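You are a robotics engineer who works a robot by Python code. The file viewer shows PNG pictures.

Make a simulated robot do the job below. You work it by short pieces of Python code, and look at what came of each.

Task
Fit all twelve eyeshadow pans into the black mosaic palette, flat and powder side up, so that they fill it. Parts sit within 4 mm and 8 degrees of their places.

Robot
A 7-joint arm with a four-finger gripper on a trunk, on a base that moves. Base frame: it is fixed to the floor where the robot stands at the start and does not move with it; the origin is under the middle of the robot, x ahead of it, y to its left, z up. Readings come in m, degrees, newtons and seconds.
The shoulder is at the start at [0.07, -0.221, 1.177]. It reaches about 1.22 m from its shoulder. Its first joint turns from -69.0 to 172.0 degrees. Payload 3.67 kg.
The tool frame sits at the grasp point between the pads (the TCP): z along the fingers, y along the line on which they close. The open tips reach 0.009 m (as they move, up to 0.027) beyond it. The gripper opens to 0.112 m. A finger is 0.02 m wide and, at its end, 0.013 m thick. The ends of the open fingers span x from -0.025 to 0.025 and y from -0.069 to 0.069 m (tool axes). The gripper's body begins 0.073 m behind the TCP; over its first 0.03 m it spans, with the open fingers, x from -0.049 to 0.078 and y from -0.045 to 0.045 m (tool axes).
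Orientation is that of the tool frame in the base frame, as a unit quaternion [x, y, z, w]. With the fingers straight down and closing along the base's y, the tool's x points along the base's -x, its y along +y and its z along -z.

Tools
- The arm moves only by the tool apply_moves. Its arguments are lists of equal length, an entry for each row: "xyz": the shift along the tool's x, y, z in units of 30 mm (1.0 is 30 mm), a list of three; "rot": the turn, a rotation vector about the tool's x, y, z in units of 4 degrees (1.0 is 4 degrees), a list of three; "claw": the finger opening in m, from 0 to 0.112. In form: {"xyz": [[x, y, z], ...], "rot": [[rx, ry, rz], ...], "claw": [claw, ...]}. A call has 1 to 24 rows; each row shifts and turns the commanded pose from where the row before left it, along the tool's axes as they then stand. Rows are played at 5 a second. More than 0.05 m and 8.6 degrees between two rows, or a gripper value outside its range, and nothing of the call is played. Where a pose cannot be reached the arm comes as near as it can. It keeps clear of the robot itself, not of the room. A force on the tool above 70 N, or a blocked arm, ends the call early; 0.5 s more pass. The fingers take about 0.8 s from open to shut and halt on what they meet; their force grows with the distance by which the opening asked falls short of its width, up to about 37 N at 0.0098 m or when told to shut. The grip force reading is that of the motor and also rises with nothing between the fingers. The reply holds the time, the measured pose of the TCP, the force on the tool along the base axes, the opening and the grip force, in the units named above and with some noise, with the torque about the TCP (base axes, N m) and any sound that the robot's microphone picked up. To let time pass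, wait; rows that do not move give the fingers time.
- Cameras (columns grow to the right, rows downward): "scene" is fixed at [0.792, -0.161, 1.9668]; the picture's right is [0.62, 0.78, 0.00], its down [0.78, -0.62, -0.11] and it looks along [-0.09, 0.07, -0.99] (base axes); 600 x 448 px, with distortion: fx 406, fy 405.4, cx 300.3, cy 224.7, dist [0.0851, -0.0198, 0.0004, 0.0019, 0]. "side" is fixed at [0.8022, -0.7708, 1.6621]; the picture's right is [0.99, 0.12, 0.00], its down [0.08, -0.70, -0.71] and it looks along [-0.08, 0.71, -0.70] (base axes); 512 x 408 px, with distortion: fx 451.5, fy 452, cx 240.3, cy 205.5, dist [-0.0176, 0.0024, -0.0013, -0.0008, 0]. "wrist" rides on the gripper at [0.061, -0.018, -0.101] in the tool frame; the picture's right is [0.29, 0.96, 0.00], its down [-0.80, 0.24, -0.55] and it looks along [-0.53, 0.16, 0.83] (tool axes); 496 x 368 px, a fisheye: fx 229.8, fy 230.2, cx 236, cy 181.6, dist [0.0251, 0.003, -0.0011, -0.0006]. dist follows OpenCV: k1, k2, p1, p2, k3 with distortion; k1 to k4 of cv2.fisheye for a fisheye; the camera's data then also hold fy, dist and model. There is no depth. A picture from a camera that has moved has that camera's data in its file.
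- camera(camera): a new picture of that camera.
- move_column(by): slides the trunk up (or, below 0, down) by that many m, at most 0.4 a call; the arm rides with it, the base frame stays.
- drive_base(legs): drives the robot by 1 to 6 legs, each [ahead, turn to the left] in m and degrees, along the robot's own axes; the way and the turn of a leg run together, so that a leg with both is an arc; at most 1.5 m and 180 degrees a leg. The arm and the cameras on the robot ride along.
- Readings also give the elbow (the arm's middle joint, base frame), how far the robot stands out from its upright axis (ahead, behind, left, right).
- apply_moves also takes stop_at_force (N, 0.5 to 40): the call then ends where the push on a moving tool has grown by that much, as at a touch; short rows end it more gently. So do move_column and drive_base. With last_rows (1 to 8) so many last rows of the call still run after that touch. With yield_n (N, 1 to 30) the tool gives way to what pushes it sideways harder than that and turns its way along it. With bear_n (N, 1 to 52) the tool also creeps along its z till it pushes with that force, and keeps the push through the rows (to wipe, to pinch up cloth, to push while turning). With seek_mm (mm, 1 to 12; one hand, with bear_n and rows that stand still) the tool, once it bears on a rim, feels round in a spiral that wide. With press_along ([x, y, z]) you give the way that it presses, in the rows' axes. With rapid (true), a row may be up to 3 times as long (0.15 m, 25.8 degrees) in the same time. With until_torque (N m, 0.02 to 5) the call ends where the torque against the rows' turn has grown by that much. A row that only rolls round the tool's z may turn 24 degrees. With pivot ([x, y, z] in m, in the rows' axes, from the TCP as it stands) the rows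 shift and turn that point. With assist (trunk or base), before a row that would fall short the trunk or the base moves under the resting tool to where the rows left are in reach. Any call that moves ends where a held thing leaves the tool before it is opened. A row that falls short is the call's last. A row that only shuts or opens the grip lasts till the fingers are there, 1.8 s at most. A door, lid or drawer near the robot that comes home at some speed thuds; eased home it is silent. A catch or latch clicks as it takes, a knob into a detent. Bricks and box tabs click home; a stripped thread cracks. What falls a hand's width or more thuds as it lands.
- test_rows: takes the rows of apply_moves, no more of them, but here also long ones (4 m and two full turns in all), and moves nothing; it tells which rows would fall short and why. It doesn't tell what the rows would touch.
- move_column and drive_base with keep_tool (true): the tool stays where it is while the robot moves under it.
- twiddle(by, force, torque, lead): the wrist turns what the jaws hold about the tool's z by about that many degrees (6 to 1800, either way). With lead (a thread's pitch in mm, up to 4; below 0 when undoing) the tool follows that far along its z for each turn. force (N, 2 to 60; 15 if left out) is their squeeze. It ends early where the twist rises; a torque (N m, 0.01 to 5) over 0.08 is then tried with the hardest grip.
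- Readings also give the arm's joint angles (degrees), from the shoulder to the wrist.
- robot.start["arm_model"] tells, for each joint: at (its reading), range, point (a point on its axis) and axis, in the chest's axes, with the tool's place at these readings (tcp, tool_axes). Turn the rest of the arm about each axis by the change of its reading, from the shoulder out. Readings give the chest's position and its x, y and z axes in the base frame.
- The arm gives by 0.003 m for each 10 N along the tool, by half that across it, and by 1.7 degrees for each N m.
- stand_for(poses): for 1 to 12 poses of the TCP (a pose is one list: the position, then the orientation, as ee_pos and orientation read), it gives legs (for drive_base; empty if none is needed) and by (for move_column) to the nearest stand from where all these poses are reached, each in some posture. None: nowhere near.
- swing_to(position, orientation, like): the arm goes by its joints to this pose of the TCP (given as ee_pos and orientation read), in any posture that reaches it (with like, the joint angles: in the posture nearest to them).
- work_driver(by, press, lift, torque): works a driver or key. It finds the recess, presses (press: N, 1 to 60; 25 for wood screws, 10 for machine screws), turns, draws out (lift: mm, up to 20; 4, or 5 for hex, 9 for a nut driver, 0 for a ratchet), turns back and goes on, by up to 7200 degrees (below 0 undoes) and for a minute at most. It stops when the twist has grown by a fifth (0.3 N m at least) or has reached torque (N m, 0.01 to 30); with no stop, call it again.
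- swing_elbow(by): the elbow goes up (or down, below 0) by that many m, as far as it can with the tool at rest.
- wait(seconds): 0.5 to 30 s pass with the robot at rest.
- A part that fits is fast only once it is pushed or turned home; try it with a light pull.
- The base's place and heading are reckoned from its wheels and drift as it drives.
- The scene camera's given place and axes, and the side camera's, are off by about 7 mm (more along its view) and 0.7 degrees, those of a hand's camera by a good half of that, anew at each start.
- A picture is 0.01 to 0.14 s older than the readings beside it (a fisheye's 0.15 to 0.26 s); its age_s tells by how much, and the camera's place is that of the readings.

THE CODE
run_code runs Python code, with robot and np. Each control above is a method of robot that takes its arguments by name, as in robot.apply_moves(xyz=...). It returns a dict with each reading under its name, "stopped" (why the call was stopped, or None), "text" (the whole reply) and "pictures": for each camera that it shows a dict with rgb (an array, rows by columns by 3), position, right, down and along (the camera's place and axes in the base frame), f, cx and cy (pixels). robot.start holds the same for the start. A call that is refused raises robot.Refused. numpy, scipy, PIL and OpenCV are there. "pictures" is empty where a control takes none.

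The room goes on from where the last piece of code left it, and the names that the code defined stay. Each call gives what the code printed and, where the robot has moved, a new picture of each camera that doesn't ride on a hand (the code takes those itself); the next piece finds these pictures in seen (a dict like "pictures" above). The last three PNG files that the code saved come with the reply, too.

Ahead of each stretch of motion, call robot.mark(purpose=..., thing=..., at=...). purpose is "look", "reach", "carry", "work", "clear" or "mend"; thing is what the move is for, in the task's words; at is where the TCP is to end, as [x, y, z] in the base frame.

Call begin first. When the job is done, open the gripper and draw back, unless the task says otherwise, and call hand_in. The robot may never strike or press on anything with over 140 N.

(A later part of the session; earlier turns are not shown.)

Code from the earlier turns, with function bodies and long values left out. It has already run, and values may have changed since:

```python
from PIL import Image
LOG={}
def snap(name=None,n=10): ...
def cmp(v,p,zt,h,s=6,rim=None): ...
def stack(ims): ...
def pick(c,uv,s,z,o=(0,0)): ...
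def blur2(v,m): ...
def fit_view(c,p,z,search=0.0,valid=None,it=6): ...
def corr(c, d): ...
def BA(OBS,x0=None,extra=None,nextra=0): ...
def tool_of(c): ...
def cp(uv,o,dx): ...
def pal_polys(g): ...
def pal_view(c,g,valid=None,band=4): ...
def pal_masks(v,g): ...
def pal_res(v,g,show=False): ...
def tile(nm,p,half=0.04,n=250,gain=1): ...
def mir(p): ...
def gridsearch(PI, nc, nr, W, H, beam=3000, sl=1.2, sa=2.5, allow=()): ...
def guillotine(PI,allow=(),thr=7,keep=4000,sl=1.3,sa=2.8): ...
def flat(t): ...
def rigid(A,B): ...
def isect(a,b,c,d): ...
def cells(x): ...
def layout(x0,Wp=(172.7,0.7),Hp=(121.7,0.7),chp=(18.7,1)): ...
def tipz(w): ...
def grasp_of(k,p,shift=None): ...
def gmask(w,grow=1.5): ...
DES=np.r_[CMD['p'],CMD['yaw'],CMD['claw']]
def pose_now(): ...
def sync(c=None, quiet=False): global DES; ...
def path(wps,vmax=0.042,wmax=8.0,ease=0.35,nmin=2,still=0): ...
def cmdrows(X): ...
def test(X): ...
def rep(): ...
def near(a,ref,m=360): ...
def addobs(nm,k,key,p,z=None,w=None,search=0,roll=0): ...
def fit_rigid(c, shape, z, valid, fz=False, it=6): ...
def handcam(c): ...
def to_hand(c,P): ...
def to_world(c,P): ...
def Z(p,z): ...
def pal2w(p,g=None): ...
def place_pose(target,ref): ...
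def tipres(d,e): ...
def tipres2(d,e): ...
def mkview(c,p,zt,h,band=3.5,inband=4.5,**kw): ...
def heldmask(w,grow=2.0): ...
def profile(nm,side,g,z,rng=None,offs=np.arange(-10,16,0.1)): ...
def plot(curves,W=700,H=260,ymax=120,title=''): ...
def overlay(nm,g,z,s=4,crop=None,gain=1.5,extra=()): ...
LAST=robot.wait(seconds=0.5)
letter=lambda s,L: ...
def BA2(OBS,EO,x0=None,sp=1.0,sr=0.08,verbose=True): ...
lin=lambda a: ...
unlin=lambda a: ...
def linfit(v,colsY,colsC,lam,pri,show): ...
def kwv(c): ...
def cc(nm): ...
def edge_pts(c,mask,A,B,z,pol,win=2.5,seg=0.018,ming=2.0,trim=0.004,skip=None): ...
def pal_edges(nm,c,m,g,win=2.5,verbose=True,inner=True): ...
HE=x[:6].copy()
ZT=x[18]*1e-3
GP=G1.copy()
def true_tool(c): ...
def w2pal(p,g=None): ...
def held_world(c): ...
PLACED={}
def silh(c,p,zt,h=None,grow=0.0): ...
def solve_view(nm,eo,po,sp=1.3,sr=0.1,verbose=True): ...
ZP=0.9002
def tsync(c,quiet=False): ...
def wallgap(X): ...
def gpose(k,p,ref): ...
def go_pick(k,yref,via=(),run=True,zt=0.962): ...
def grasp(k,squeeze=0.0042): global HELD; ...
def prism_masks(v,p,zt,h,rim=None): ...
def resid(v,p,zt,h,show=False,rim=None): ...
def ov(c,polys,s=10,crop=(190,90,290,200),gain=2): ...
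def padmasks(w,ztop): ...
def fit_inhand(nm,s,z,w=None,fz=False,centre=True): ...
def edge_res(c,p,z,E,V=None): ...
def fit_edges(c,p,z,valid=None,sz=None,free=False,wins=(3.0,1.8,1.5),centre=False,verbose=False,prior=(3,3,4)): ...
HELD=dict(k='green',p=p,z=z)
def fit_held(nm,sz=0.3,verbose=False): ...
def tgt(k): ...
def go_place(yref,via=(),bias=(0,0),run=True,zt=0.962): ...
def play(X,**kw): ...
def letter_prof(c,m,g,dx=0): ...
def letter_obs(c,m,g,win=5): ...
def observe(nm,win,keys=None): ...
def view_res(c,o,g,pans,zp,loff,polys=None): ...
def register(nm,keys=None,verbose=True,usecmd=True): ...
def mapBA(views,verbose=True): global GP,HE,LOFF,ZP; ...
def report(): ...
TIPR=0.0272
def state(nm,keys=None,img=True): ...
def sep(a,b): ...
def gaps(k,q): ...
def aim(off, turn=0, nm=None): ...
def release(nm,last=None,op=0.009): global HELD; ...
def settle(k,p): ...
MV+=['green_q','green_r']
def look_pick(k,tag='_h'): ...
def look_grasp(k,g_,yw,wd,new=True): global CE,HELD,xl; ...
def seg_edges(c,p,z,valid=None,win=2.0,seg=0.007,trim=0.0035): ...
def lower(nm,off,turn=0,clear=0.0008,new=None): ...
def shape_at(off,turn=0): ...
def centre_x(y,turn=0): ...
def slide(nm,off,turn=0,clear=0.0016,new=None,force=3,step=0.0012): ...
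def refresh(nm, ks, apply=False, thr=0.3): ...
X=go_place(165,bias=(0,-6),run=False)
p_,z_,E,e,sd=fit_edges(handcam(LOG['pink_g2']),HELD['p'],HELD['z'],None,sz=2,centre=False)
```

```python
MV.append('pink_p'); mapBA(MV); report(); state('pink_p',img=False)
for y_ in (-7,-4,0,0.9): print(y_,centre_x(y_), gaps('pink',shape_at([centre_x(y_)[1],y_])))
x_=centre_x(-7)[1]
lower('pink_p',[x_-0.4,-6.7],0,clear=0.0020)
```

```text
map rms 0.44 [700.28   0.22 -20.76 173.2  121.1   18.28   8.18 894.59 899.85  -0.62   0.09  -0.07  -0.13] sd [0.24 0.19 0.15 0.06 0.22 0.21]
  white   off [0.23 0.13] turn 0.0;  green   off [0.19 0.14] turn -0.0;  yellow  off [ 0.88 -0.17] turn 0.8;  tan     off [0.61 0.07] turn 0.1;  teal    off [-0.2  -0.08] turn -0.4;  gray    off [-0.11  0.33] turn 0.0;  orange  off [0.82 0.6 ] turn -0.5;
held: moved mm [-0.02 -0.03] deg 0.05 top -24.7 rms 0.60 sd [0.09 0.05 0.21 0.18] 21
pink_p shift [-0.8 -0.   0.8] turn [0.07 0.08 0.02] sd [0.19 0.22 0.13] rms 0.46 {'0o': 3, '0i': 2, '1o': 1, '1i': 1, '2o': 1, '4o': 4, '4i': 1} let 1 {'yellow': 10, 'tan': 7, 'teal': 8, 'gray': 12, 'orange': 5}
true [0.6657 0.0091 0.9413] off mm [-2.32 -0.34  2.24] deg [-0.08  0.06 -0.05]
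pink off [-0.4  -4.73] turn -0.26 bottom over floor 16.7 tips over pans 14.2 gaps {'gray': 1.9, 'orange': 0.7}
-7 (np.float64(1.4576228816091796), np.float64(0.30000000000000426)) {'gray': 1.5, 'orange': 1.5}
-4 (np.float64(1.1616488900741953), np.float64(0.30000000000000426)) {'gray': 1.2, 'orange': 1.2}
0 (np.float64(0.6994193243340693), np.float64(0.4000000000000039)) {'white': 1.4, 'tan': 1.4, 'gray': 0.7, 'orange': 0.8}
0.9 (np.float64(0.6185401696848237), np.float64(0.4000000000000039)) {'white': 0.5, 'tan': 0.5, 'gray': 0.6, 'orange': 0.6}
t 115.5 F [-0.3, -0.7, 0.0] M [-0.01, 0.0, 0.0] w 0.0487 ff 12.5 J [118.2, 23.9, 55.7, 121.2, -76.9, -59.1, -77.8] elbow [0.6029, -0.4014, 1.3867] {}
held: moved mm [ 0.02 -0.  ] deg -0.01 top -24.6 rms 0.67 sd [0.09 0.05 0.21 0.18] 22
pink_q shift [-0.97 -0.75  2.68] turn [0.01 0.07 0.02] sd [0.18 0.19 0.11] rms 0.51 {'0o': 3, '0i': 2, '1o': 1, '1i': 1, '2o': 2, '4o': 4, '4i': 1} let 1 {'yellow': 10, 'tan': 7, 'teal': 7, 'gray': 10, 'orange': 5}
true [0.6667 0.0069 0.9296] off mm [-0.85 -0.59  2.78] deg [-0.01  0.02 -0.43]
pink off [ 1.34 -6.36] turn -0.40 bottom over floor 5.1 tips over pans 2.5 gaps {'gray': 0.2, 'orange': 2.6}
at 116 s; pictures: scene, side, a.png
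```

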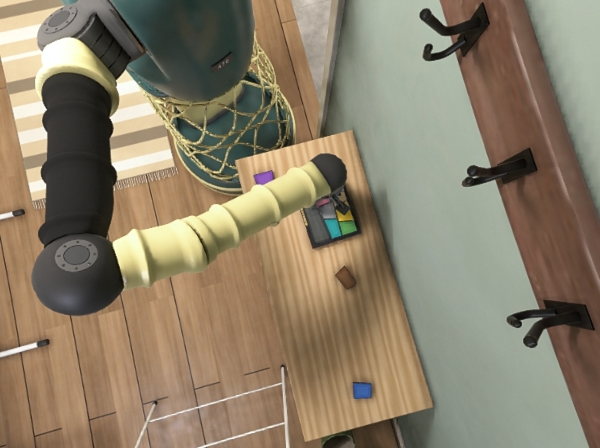

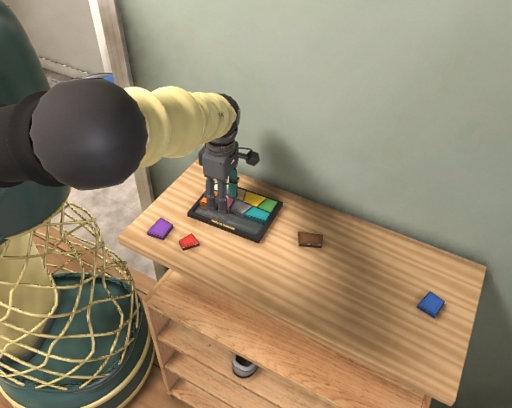

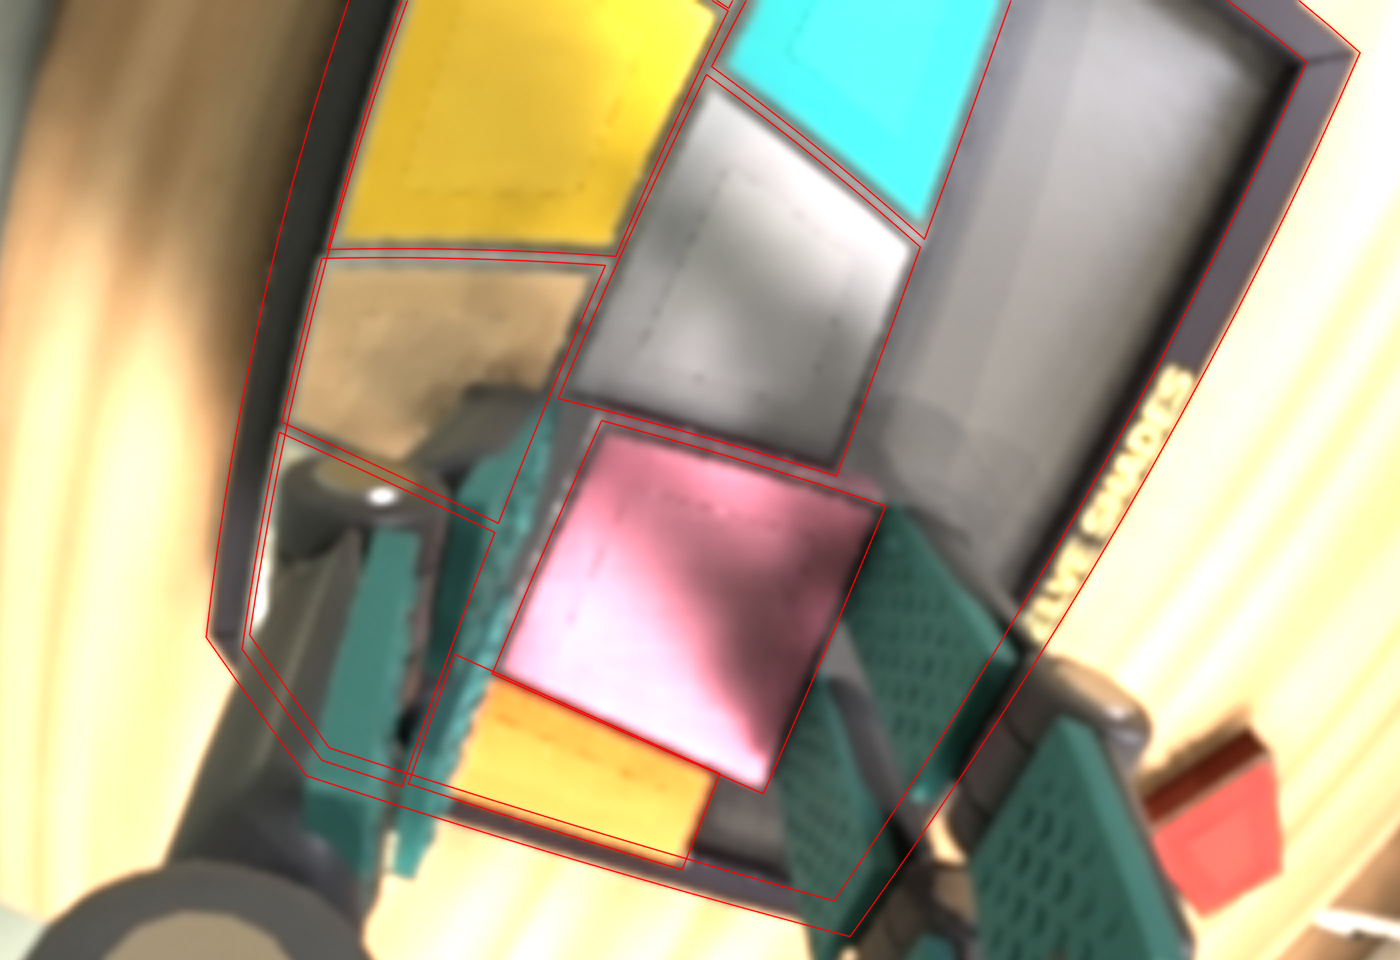

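```python
MV.append('pink_q'); slide('pink_q',[0.3,0.9],0,clear=0.0022)
```

```text
t 117.3 F [0.7, -0.4, -0.6] M [-0.03, -0.04, 0.01] w 0.0487 ff 12.8 J [118.1, 23.1, 56.0, 120.6, -76.6, -59.1, -78.1] elbow [0.6011, -0.3986, 1.3879] {}
held: moved mm [0.   0.01] deg -0.01 top -24.7 rms 0.65 sd [0.09 0.05 0.21 0.18] 22
pink_r shift [-0.54 -0.76  1.14] turn [-0.01  0.06  0.04] sd [0.17 0.2  0.12] rms 0.57 {'0o': 3, '0i': 2, '1o': 1, '1i': 1, '4o': 4, '4i': 1} let 1 {'yellow': 10, 'tan': 6, 'teal': 8, 'gray': 10, 'orange': 5}
true [0.6677 0.0132 0.9289] off mm [-1.52 -1.42  2.43] deg [-0.01  0.06 -0.38]
pink off [-0.05 -0.12] turn 0.05 bottom over floor 4.3 tips over pans 1.9 gaps {'white': 1.6, 'tan': 1.6, 'gray': 1.2, 'orange': 0.3}
at 117 s; pictures: scene, side, a.png
```

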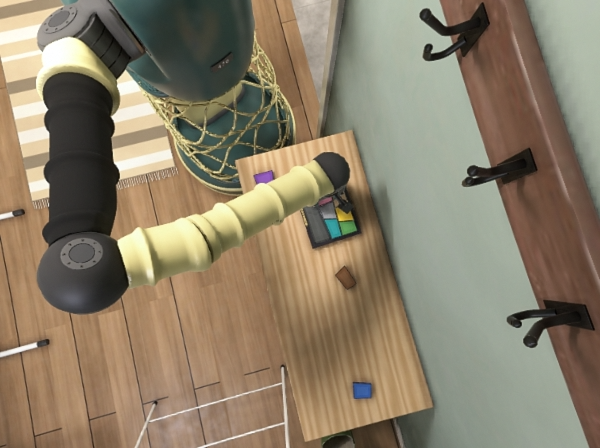

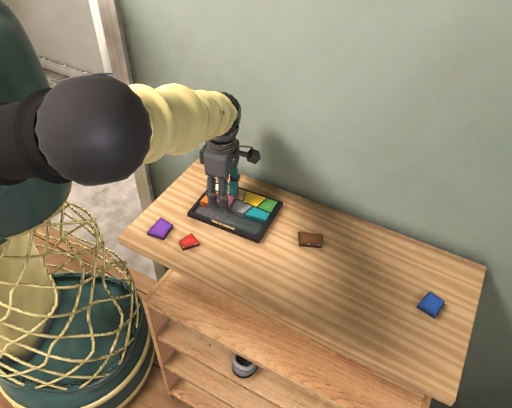

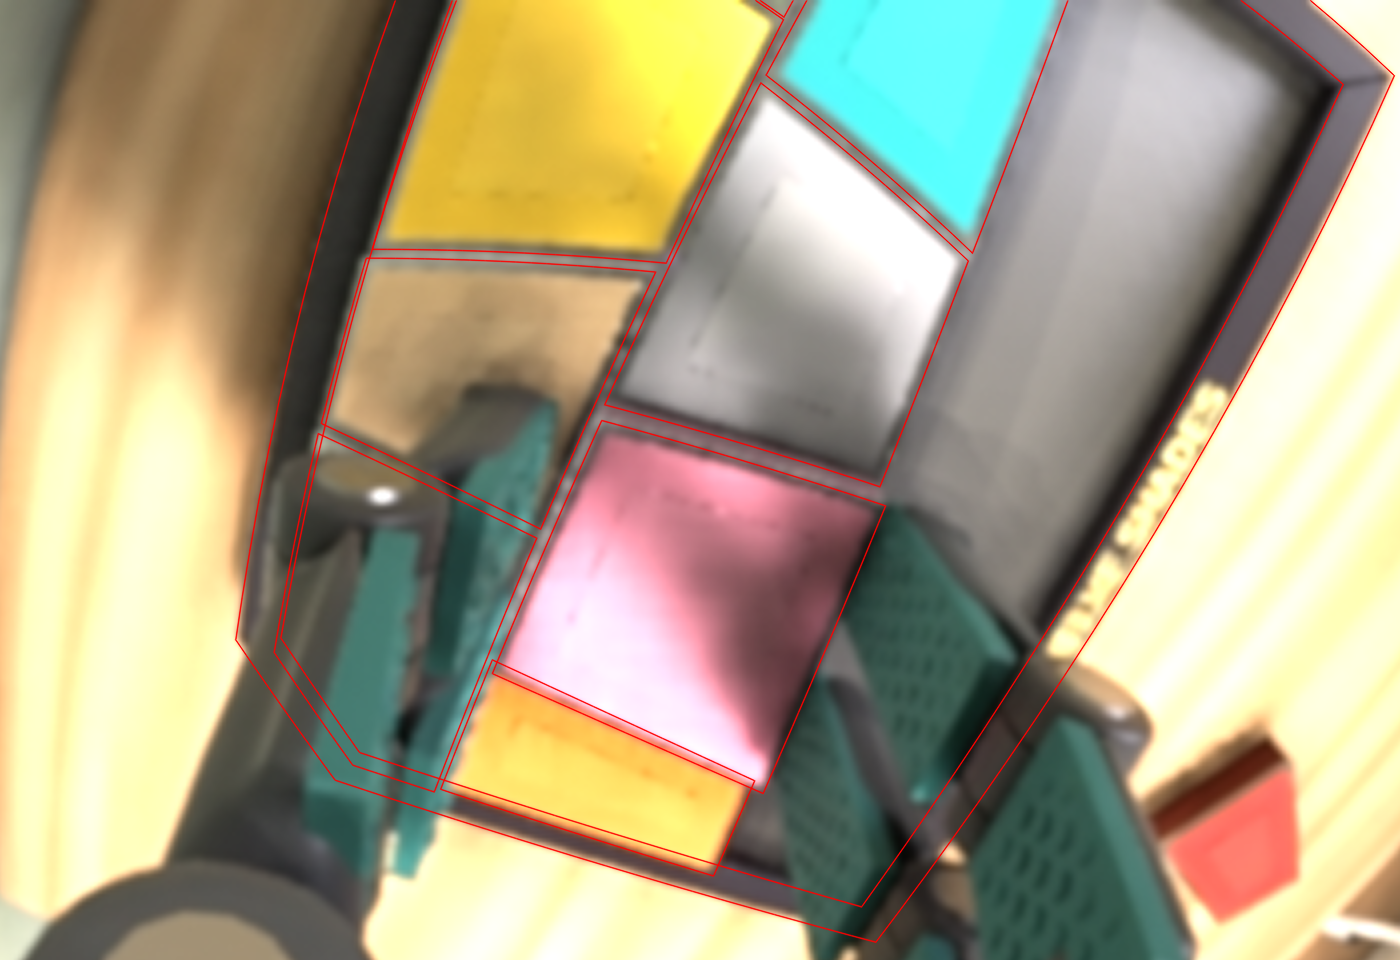

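```python
MV.append('pink_r'); t_,yp_=aim([0.25,1.25],0,'pink_r'); print((t_-DES[:2])*1000, yp_-DES[3])
release('pink_r',last=[*t_,DES[2],yp_]); refresh('pink_s',['orange','gray'])
```

```text
[0.77338292 1.18759946] -0.04637524735437637
t 118.6 F [0.0, 0.3, -0.3] M [-0.02, -0.01, 0.02] w 0.0578 ff 0.1 J [118.0, 22.8, 56.0, 120.4, -76.5, -59.2, -78.2] elbow [0.6039, -0.3955, 1.3854] {}
pink_s shift [ 0.14 -0.46  1.39] turn [0.03 0.03 0.07] sd [0.17 0.19 0.11] rms 0.67 {'0o': 3, '0i': 2, '1o': 1, '1i': 1, '4o': 5, '4i': 1} let 1 {'white': 3, 'yellow': 11, 'tan': 9, 'teal': 8, 'gray': 13, 'orange': 11}
pink top height off seat -0.9 (sd 0.2) rms 0.53 22
  moved on release [ 0.25 -0.78] 0.42 deg rms 0.98
map rms 0.45 [700.31   0.2  -20.76 173.28 121.19  18.26   8.2  894.51 899.74  -0.65   0.08  -0.06  -0.15] sd [0.22 0.18 0.15 0.05 0.21 0.2 ]
  white   off [0.18 0.2 ] turn 0.0;  green   off [0.22 0.18] turn -0.0;  yellow  off [ 0.83 -0.1 ] turn 0.7;  tan     off [0.57 0.14] turn 0.1;  teal    off [-0.24 -0.06] turn -0.3;  gray    off [0.21 0.34] turn -0.1;  orange  off [0.78 0.65] turn -0.5;  pink    off [0.46 0.55] turn 0.3;
{'white': 1.0, 'tan': 0.9, 'gray': 1.0, 'orange': 0.7}
true [0.6691 0.015  0.9281] off mm [-0.84 -0.82  1.67] deg [-0.14  0.1  -0.25]
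pink_s shift [ 0.25 -0.43  1.44] turn [0.03 0.03 0.06] sd [0.16 0.19 0.12] rms 0.49 {'0o': 3, '0i': 2, '1o': 1, '1i': 1, '4o': 5, '4i': 1} let 1 {'white': 3, 'yellow': 11, 'tan': 9, 'teal': 8, 'pink': 14}
  orange moved [-0.02 -0.06] -0.07 deg rms 0.43 n 17 edges [0, 1, 2, 3] sd [0.06 0.07 0.24]
  gray moved [ 0.19 -0.04] -0.17 deg rms 0.36 n 17 edges [0, 1, 2, 3] sd [0.05 0.05 0.21]
at 119 s; pictures: scene, side, a.png
```

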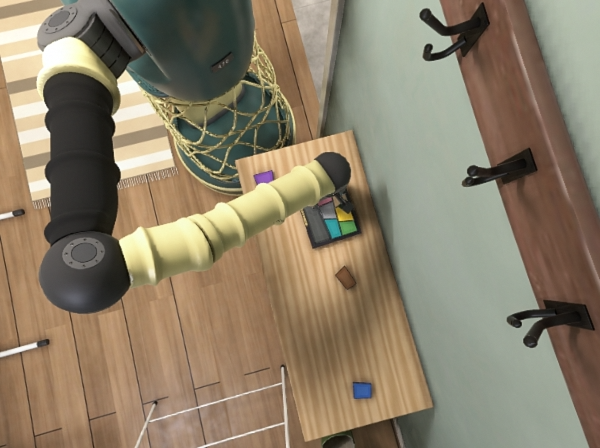

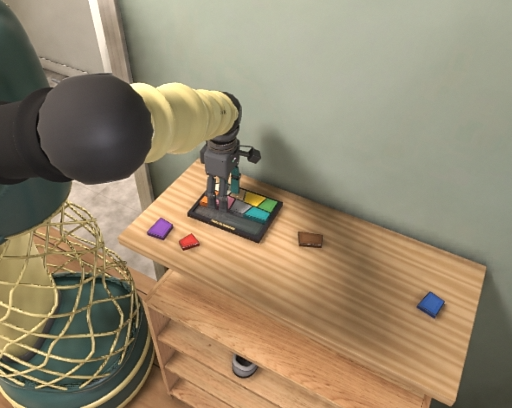

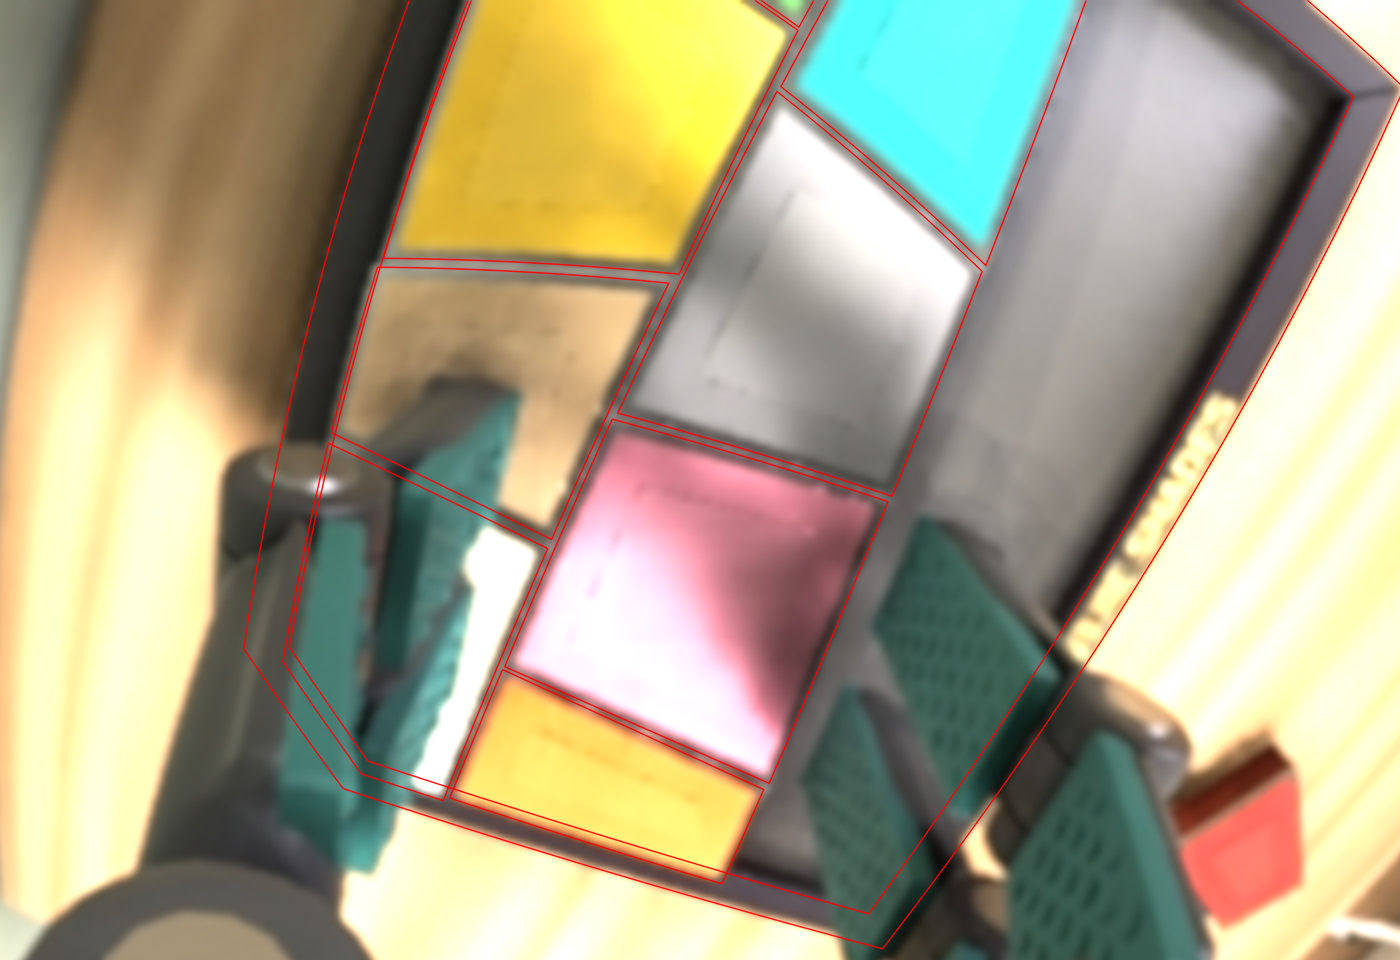

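```python
refresh('pink_s',['gray'],apply=True,thr=0.15); mapBA(MV); report()
go_pick('brown',175)
```

```text
pink_s shift [ 0.22 -0.43  1.44] turn [0.03 0.02 0.06] sd [0.15 0.19 0.11] rms 0.48 {'0o': 3, '0i': 2, '1o': 1, '1i': 1, '4o': 5, '4i': 1} let 1 {'white': 3, 'yellow': 11, 'tan': 9, 'teal': 8, 'orange': 11, 'pink': 14}
  gray moved [ 0.19 -0.04] -0.17 deg rms 0.37 n 17 edges [0, 1, 2, 3] sd [0.05 0.05 0.21]
map rms 0.42 [700.29   0.19 -20.76 173.27 121.17  18.26   8.2  894.51 899.74  -0.66   0.07  -0.07  -0.14] sd [0.22 0.18 0.15 0.05 0.21 0.2 ]
  white   off [0.2 0.2] turn 0.1;  green   off [0.22 0.19] turn -0.0;  yellow  off [ 0.85 -0.1 ] turn 0.7;  tan     off [0.57 0.14] turn 0.1;  teal    off [-0.22 -0.07] turn -0.3;  gray    off [0.42 0.29] turn -0.2;  orange  off [0.8  0.64] turn -0.5;  pink    off [0.5  0.53] turn 0.3;
brown rows 9 yaw 164 -> 175 wall 0.068 every row is in reach
t 120.7 F [-0.8, 0.2, -0.4] M [0.01, -0.01, -0.05] w 0.0501 ff 0.0 J [111.6, 27.7, 56.8, 94.9, -71.3, -67.1, -116.6] elbow [0.6116, -0.4379, 1.3313] {}
height: by command 0.2, by size 2.1, used 1.1 mm | moved [-1.1  1.5] -0.5 rms 0.28 20
seen  [49.9 30.9 56.9 36.4] [95.5 95.9 89.7 78.9]
slot  [50.9 30.8 57.2 36.1] [95.1 95.3 90.  79.5]
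true [ 0.8769 -0.0785  0.9362] off mm [-2.01 -0.83  1.96] deg [-0.14  0.14 -0.42]
at 121 s; pictures: scene, side, a.png
```

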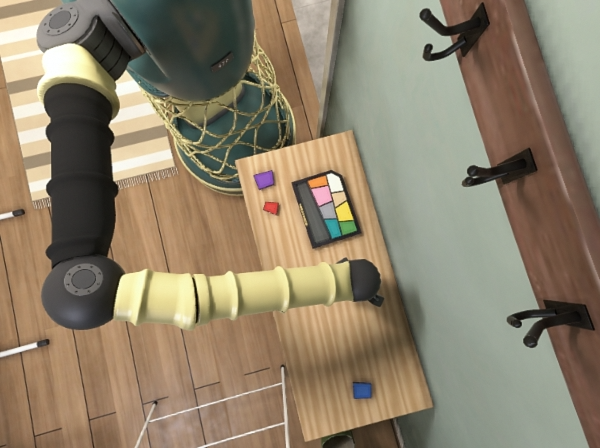

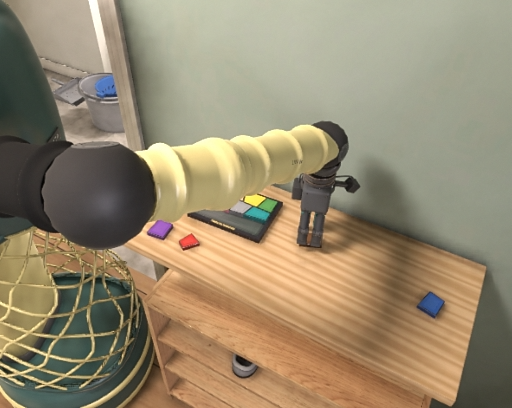

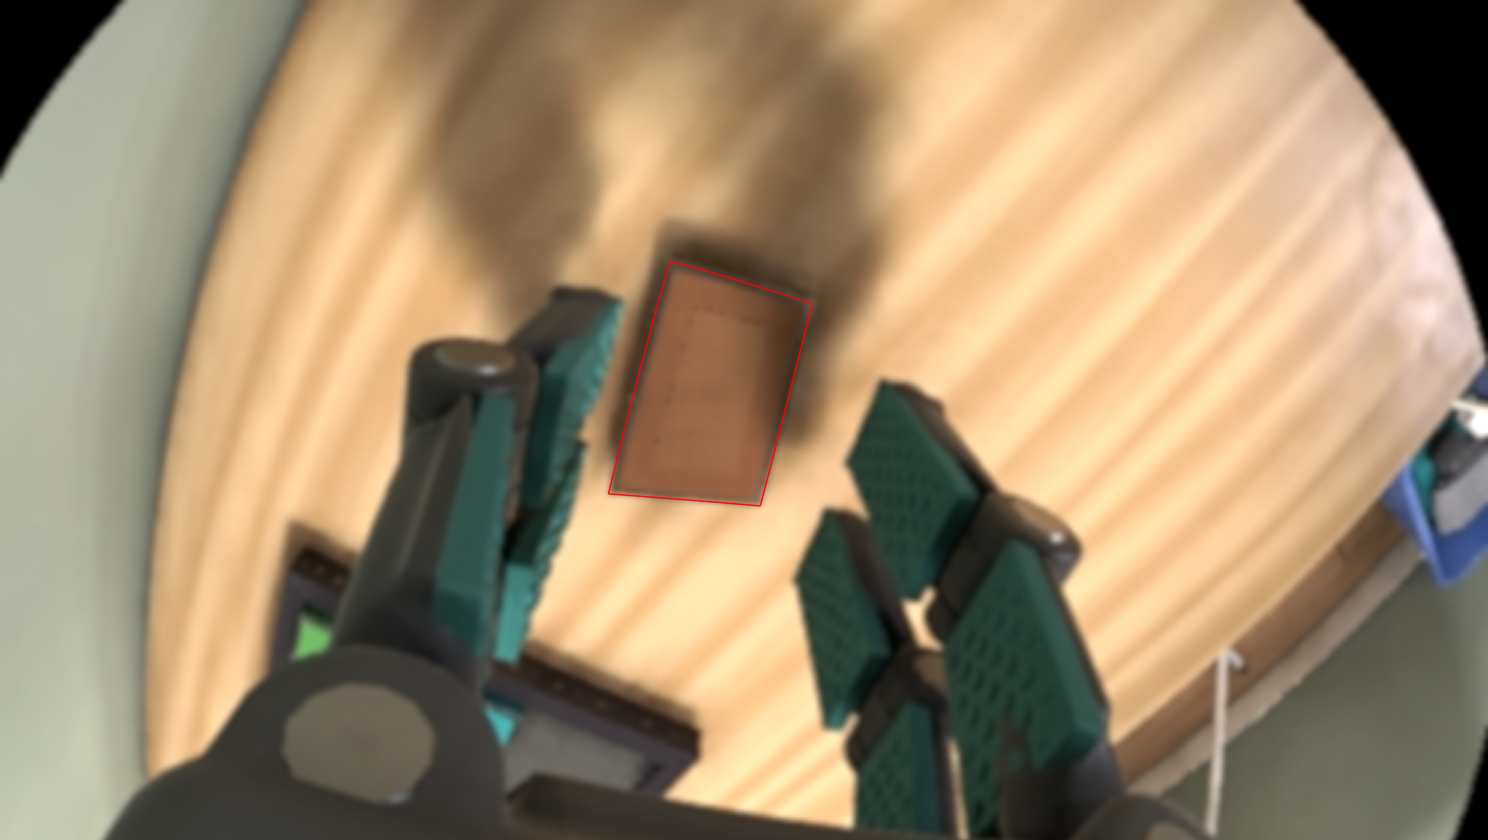

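```python
GZ=0.0237
grasp('brown'); print(TIPR+HELD['z'], LAST['finger_force']); X=go_place(-21,bias=(4,-2),run=False); print(wallgap(X).round(3))
```

```text
t 122.7 F [-0.5, -0.9, 0.3] M [-0.02, 0.05, 0.0] w 0.0363 ff 12.5 J [110.2, 27.6, 56.7, 94.8, -72.7, -66.0, -116.0] elbow [0.6162, -0.4338, 1.3233] {}
width seen 35.7 read 36.3
held: moved mm [-0.54 -0.07] deg -0.02 top -24.0 rms 0.31 sd [0.18 0.21 0.48 0.37] 12
depth 3.2 y [ 17.8  13.  -18.  -18. ]
layout rms 0.38 [173.34 121.08  18.06   0.65   0.8   86.81  76.57  32.3   48.41  58.31  84.51 142.95  53.26  95.57 132.95  30.44  75.06 125.33  24.56  78.97 115.14  51.33
  87.99 133.27  58.54  83.23 137.96]
0.0032352367060672 12.5
brown rows 26 yaw 175 -> -21 wall 0.07 every row is in reach
[0.07  0.082 0.088 0.087 0.086 0.086 0.088 0.088 0.088 0.09  0.092 0.096 0.101 0.105 0.103 0.102 0.103 0.105 0.108 0.112 0.114 0.118 0.122 0.127 0.129 0.129]
at 123 s; pictures: scene, side, b.png
```

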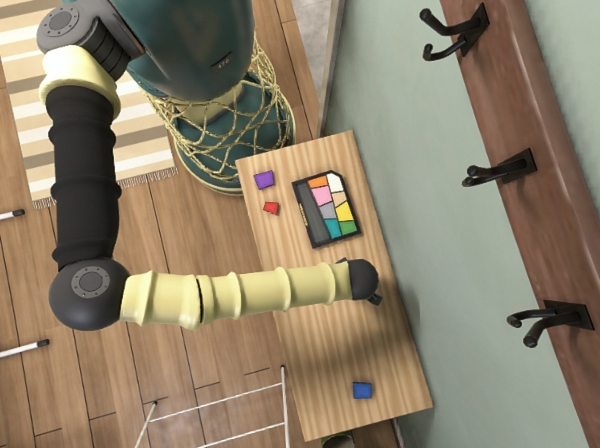

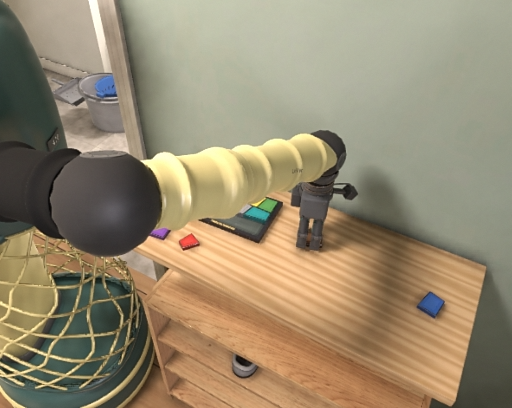

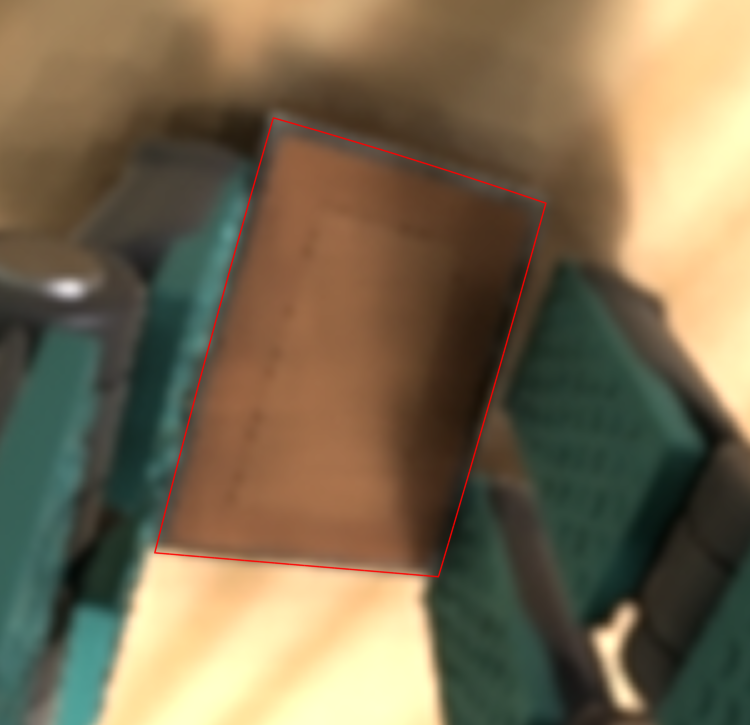

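```python
go_place(-21,bias=(4.5,-3)); state('brown_p')
```

```text
brown rows 26 yaw 175 -> -21 wall 0.07 every row is in reach
t 128.5 F [0.2, -0.1, -1.3] M [0.0, -0.03, 0.02] w 0.0363 ff 12.9 J [141.6, 5.2, 30.3, 126.7, -49.4, -29.7, 88.3] elbow [0.5068, -0.2509, 1.5638] {}
held: moved mm [-0.19 -0.17] deg 0.02 top -23.7 rms 0.75 sd [0.11 0.12 0.45 0.27] 13
brown_p shift [1.95 1.69 2.36] turn [0.05 0.   0.03] sd [0.25 0.33 0.36] rms 0.52 {'3o': 1, '4i': 1} let 0 {'white': 8, 'teal': 6, 'gray': 3, 'orange': 6}
true [ 0.6401 -0.0228  0.9407] off mm [0.39 0.39 2.67] deg [ 0.05 -0.41 -0.39]
brown off [ 6.3  -1.07] turn -0.37 bottom over floor 17.2 tips over pans 13.8 gaps {'F': -0.5, 'orange': 3.5, 'pink': 3.2}
at 129 s; pictures: scene, side, a.png
```

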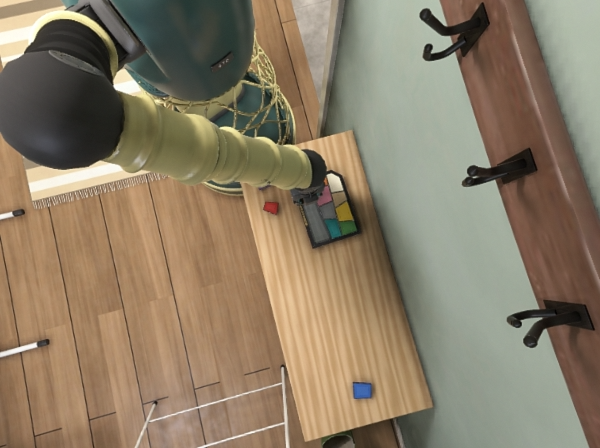

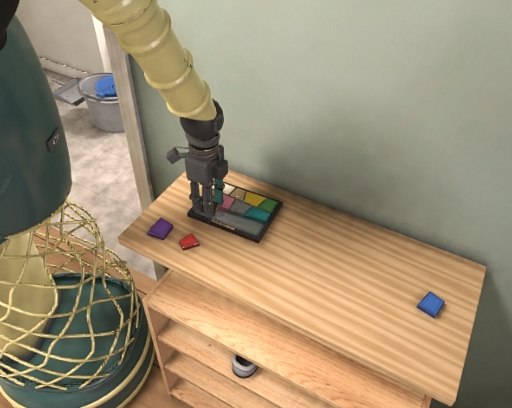

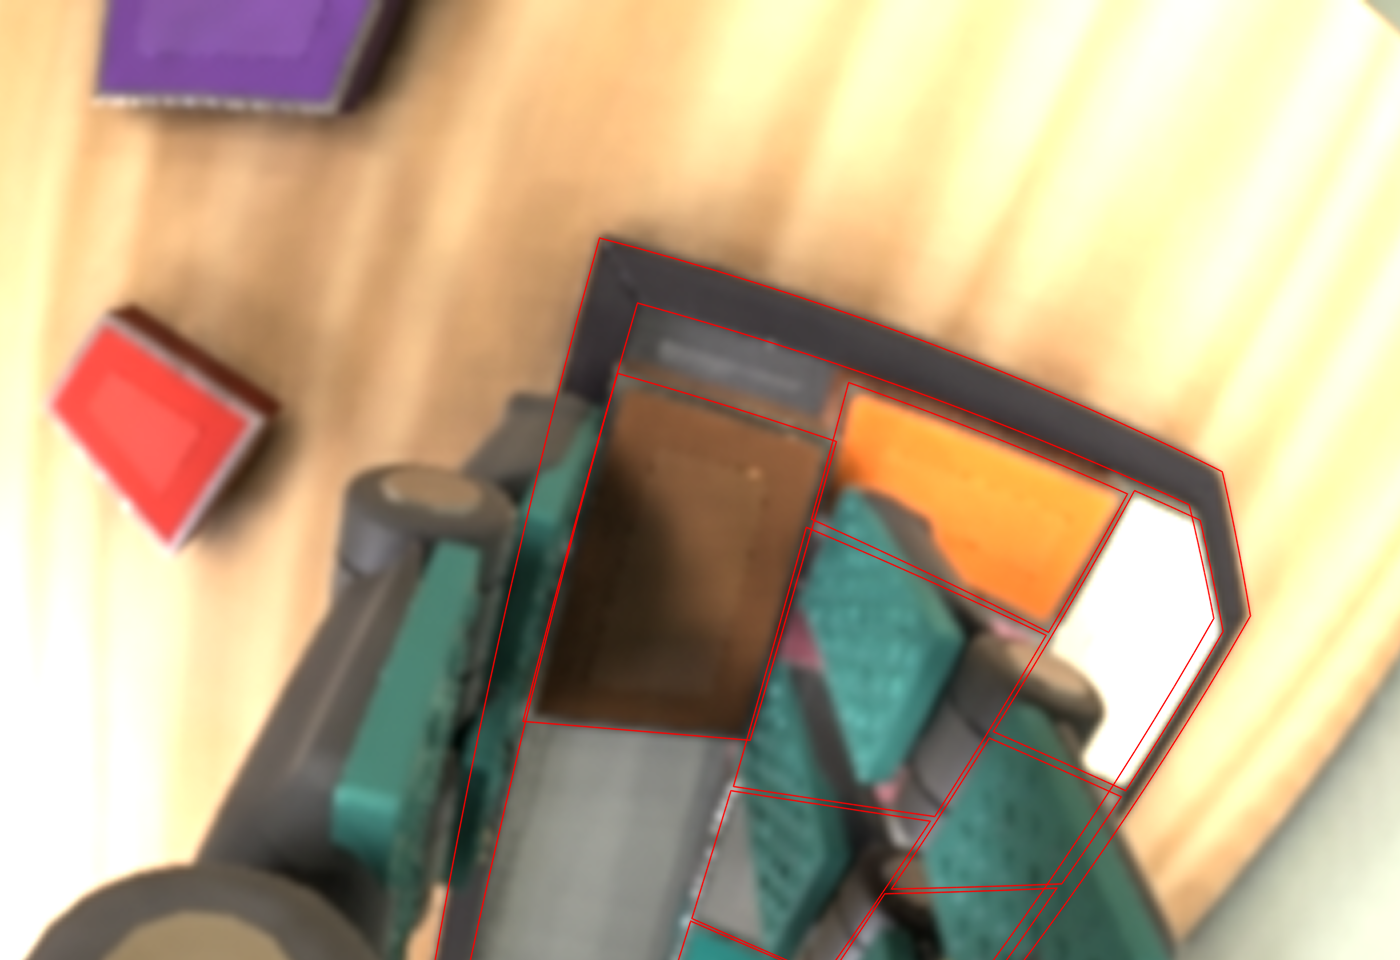

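```python
for o in ([3.5,-0.3],[3.5,0.6],[0,0.6],[-0.3,0.8]): print(o,gaps('brown',shape_at(o)))
lower('brown_p',[3.0,0.0],0,clear=0.0042)
Image.fromarray(overlay('brown_q',GP,GP[7]*1e-3,8,(170,50,330,260),extra=[(held_world(cc('brown_q'))[:,:2],held_world(cc('brown_q'))[:,2].mean())]+[(p,ZP) for p in PLACED.values()])).save('a.png')
```

```text
[3.5, -0.3] {'L': 4.2, 'F': 0.4, 'orange': 2.6, 'pink': 2.2}
[3.5, 0.6] {'L': 4.2, 'F': 1.3, 'orange': 1.7, 'pink': 1.3}
[0, 0.6] {'L': 0.7, 'F': 1.3, 'orange': 1.4, 'pink': 0.9}
[-0.3, 0.8] {'L': 0.4, 'F': 1.5, 'orange': 1.2, 'pink': 0.7}
t 130.4 F [-0.2, 0.4, -0.7] M [0.0, 0.0, 0.0] w 0.0363 ff 12.7 J [141.1, 4.1, 29.9, 126.7, -49.7, -28.3, 88.8] elbow [0.5142, -0.2379, 1.5607] {}
held: moved mm [-0.05 -0.03] deg 0.00 top -23.6 rms 0.81 sd [0.12 0.12 0.52 0.28] 12
brown_q shift [2.37 1.94 1.26] turn [ 0.03  0.07 -0.06] sd [0.23 0.31 0.32] rms 0.41 {'3o': 1} let 0 {'white': 7, 'teal': 4, 'gray': 5, 'orange': 6}
true [ 0.6371 -0.0211  0.9309] off mm [ 0.11 -0.09  2.44] deg [ 0.17 -0.32 -0.58]
brown off [ 2.83 -0.55] turn -0.19 bottom over floor 7.6 tips over pans 4.0 gaps {'L': 3.4, 'F': 0.1, 'orange': 2.8, 'pink': 2.3}
at 130 s; pictures: scene, side, a.png
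```

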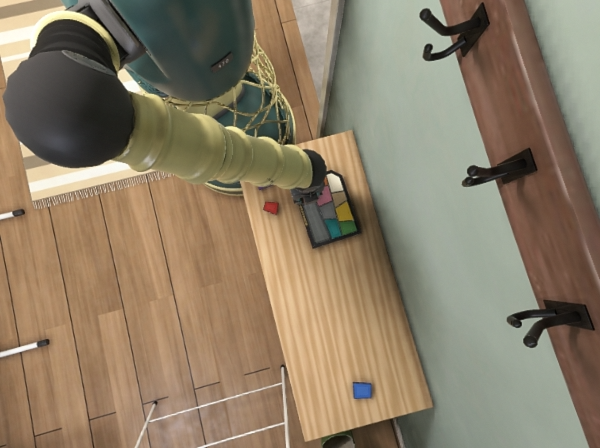

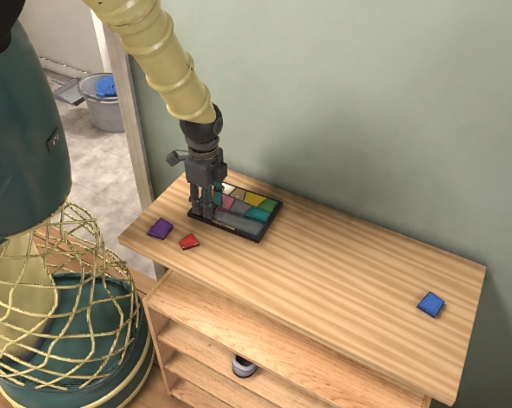

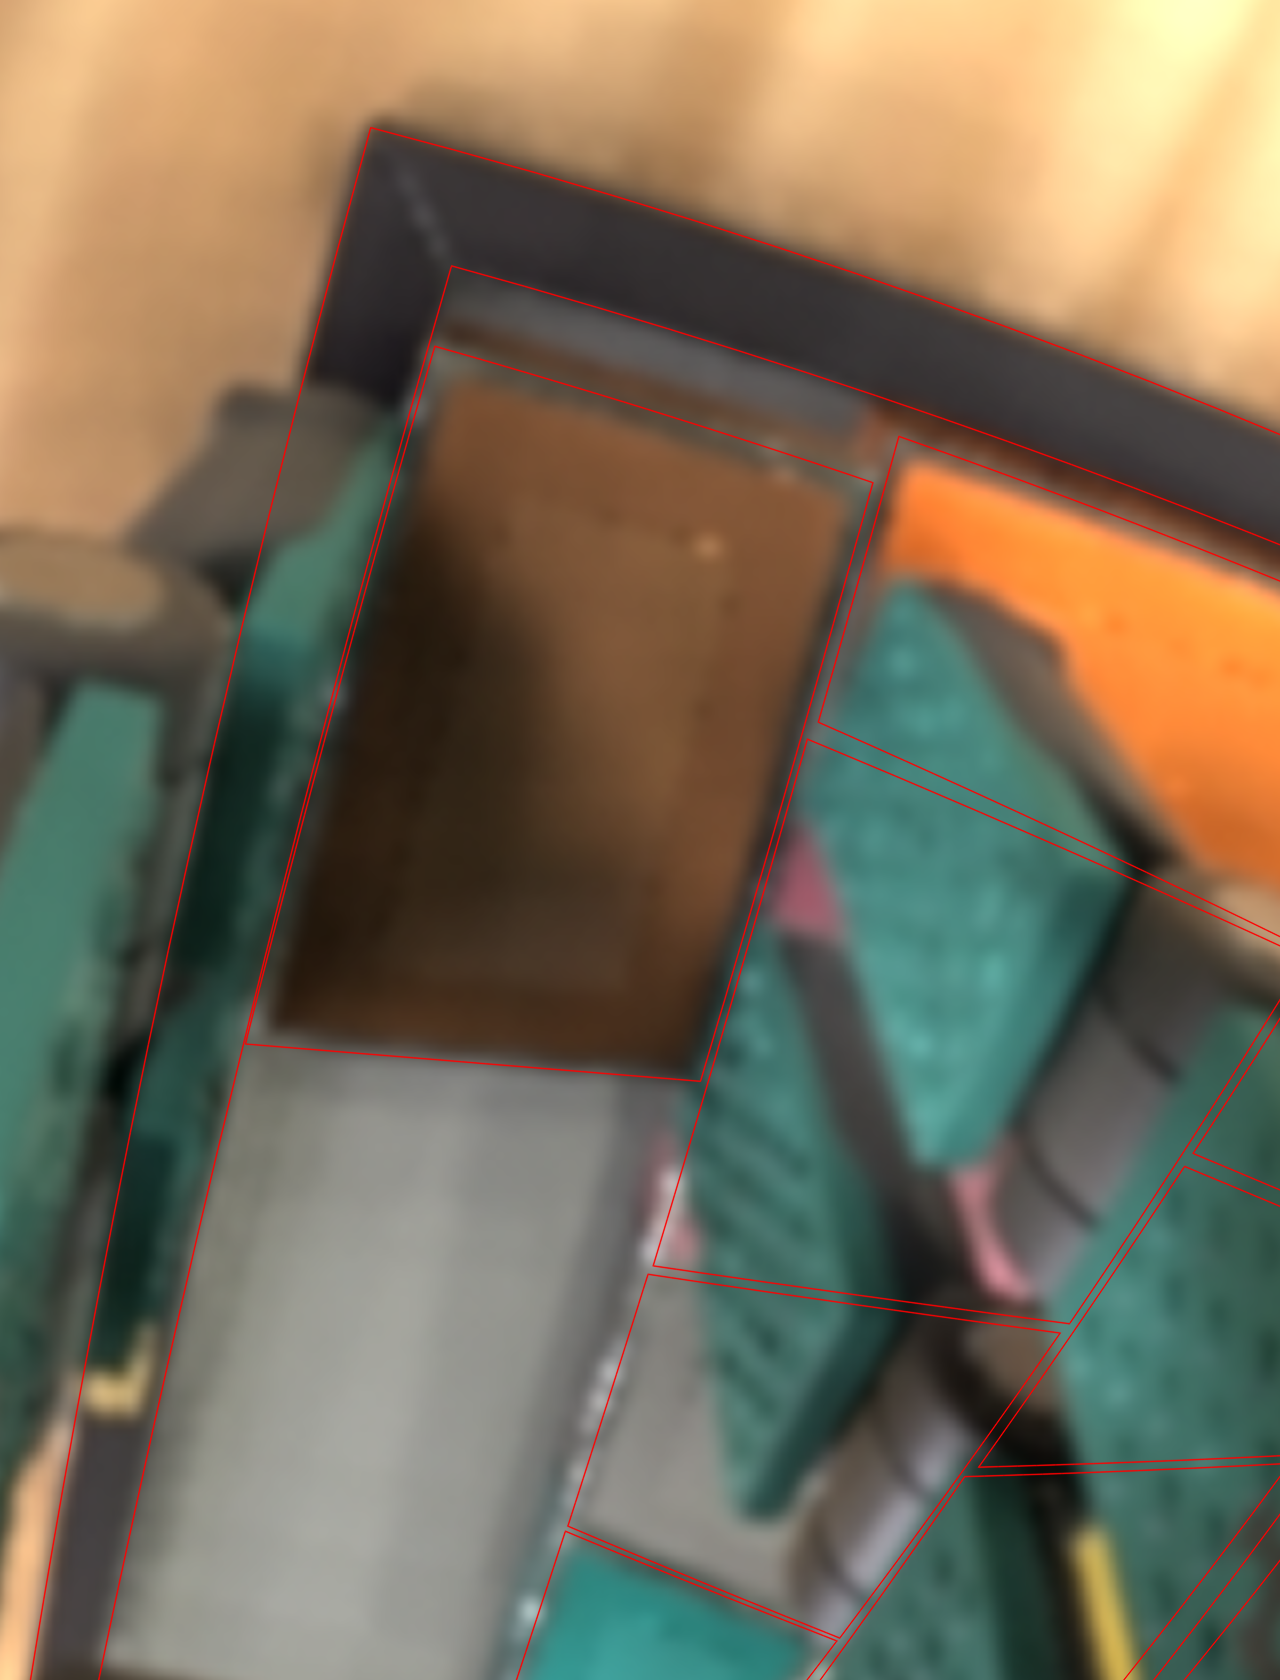

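```python
def seat(nm,pts,turn=0,new=None,force=3):
    k=HELD['k']; X=[]
    for dx,dy,cl in pts:
        t,yp=aim([dx,dy],turn,nm); X.append([*t,ZP+TIPR+cl*1e-3,yp,DES[4]])
    X.append(X[-1]); robot.mark(purpose='carry',thing=k+' eyeshadow pan',at=list(X[-1][:3])); play(X,stop_at_force=force); rep(); new=new or k+'_r'; snap(new,16); state(new)
seat('brown_q',[(2.3,0.6,3.8),(1.8,1.3,3.4),(1.5,1.3,2.5),(1.1,1.3,2.0),(0.4,1.2,1.9),(-0.2,1.2,1.9)])
```

```text
t 132.0 F [-0.4, 0.9, 0.5] M [-0.03, -0.02, 0.0] w 0.0363 ff 12.8 J [141.0, 3.7, 29.9, 126.9, -49.8, -27.9, 88.8] elbow [0.5152, -0.2381, 1.5612] {}
held: moved mm [-0.01 -0.06] deg 0.00 top -23.4 rms 0.80 sd [0.12 0.13 0.52 0.27] 13
brown_r shift [ 1.43  0.93 -0.24] turn [ 0.03  0.11 -0.  ] sd [0.23 0.34 0.32] rms 0.64 {'3o': 1} let 0 {'white': 6, 'teal': 5, 'gray': 5, 'orange': 5}
true [ 0.6345 -0.0186  0.9279] off mm [-0.34 -0.31  1.54] deg [ 0.28 -0.35 -0.24]
brown off [-0.52  0.78] turn 0.34 bottom over floor 4.8 tips over pans 1.0 gaps {'L': 0.2, 'F': 1.4, 'orange': 1.2, 'pink': 0.6}
at 132 s; pictures: scene, side, a.png
```

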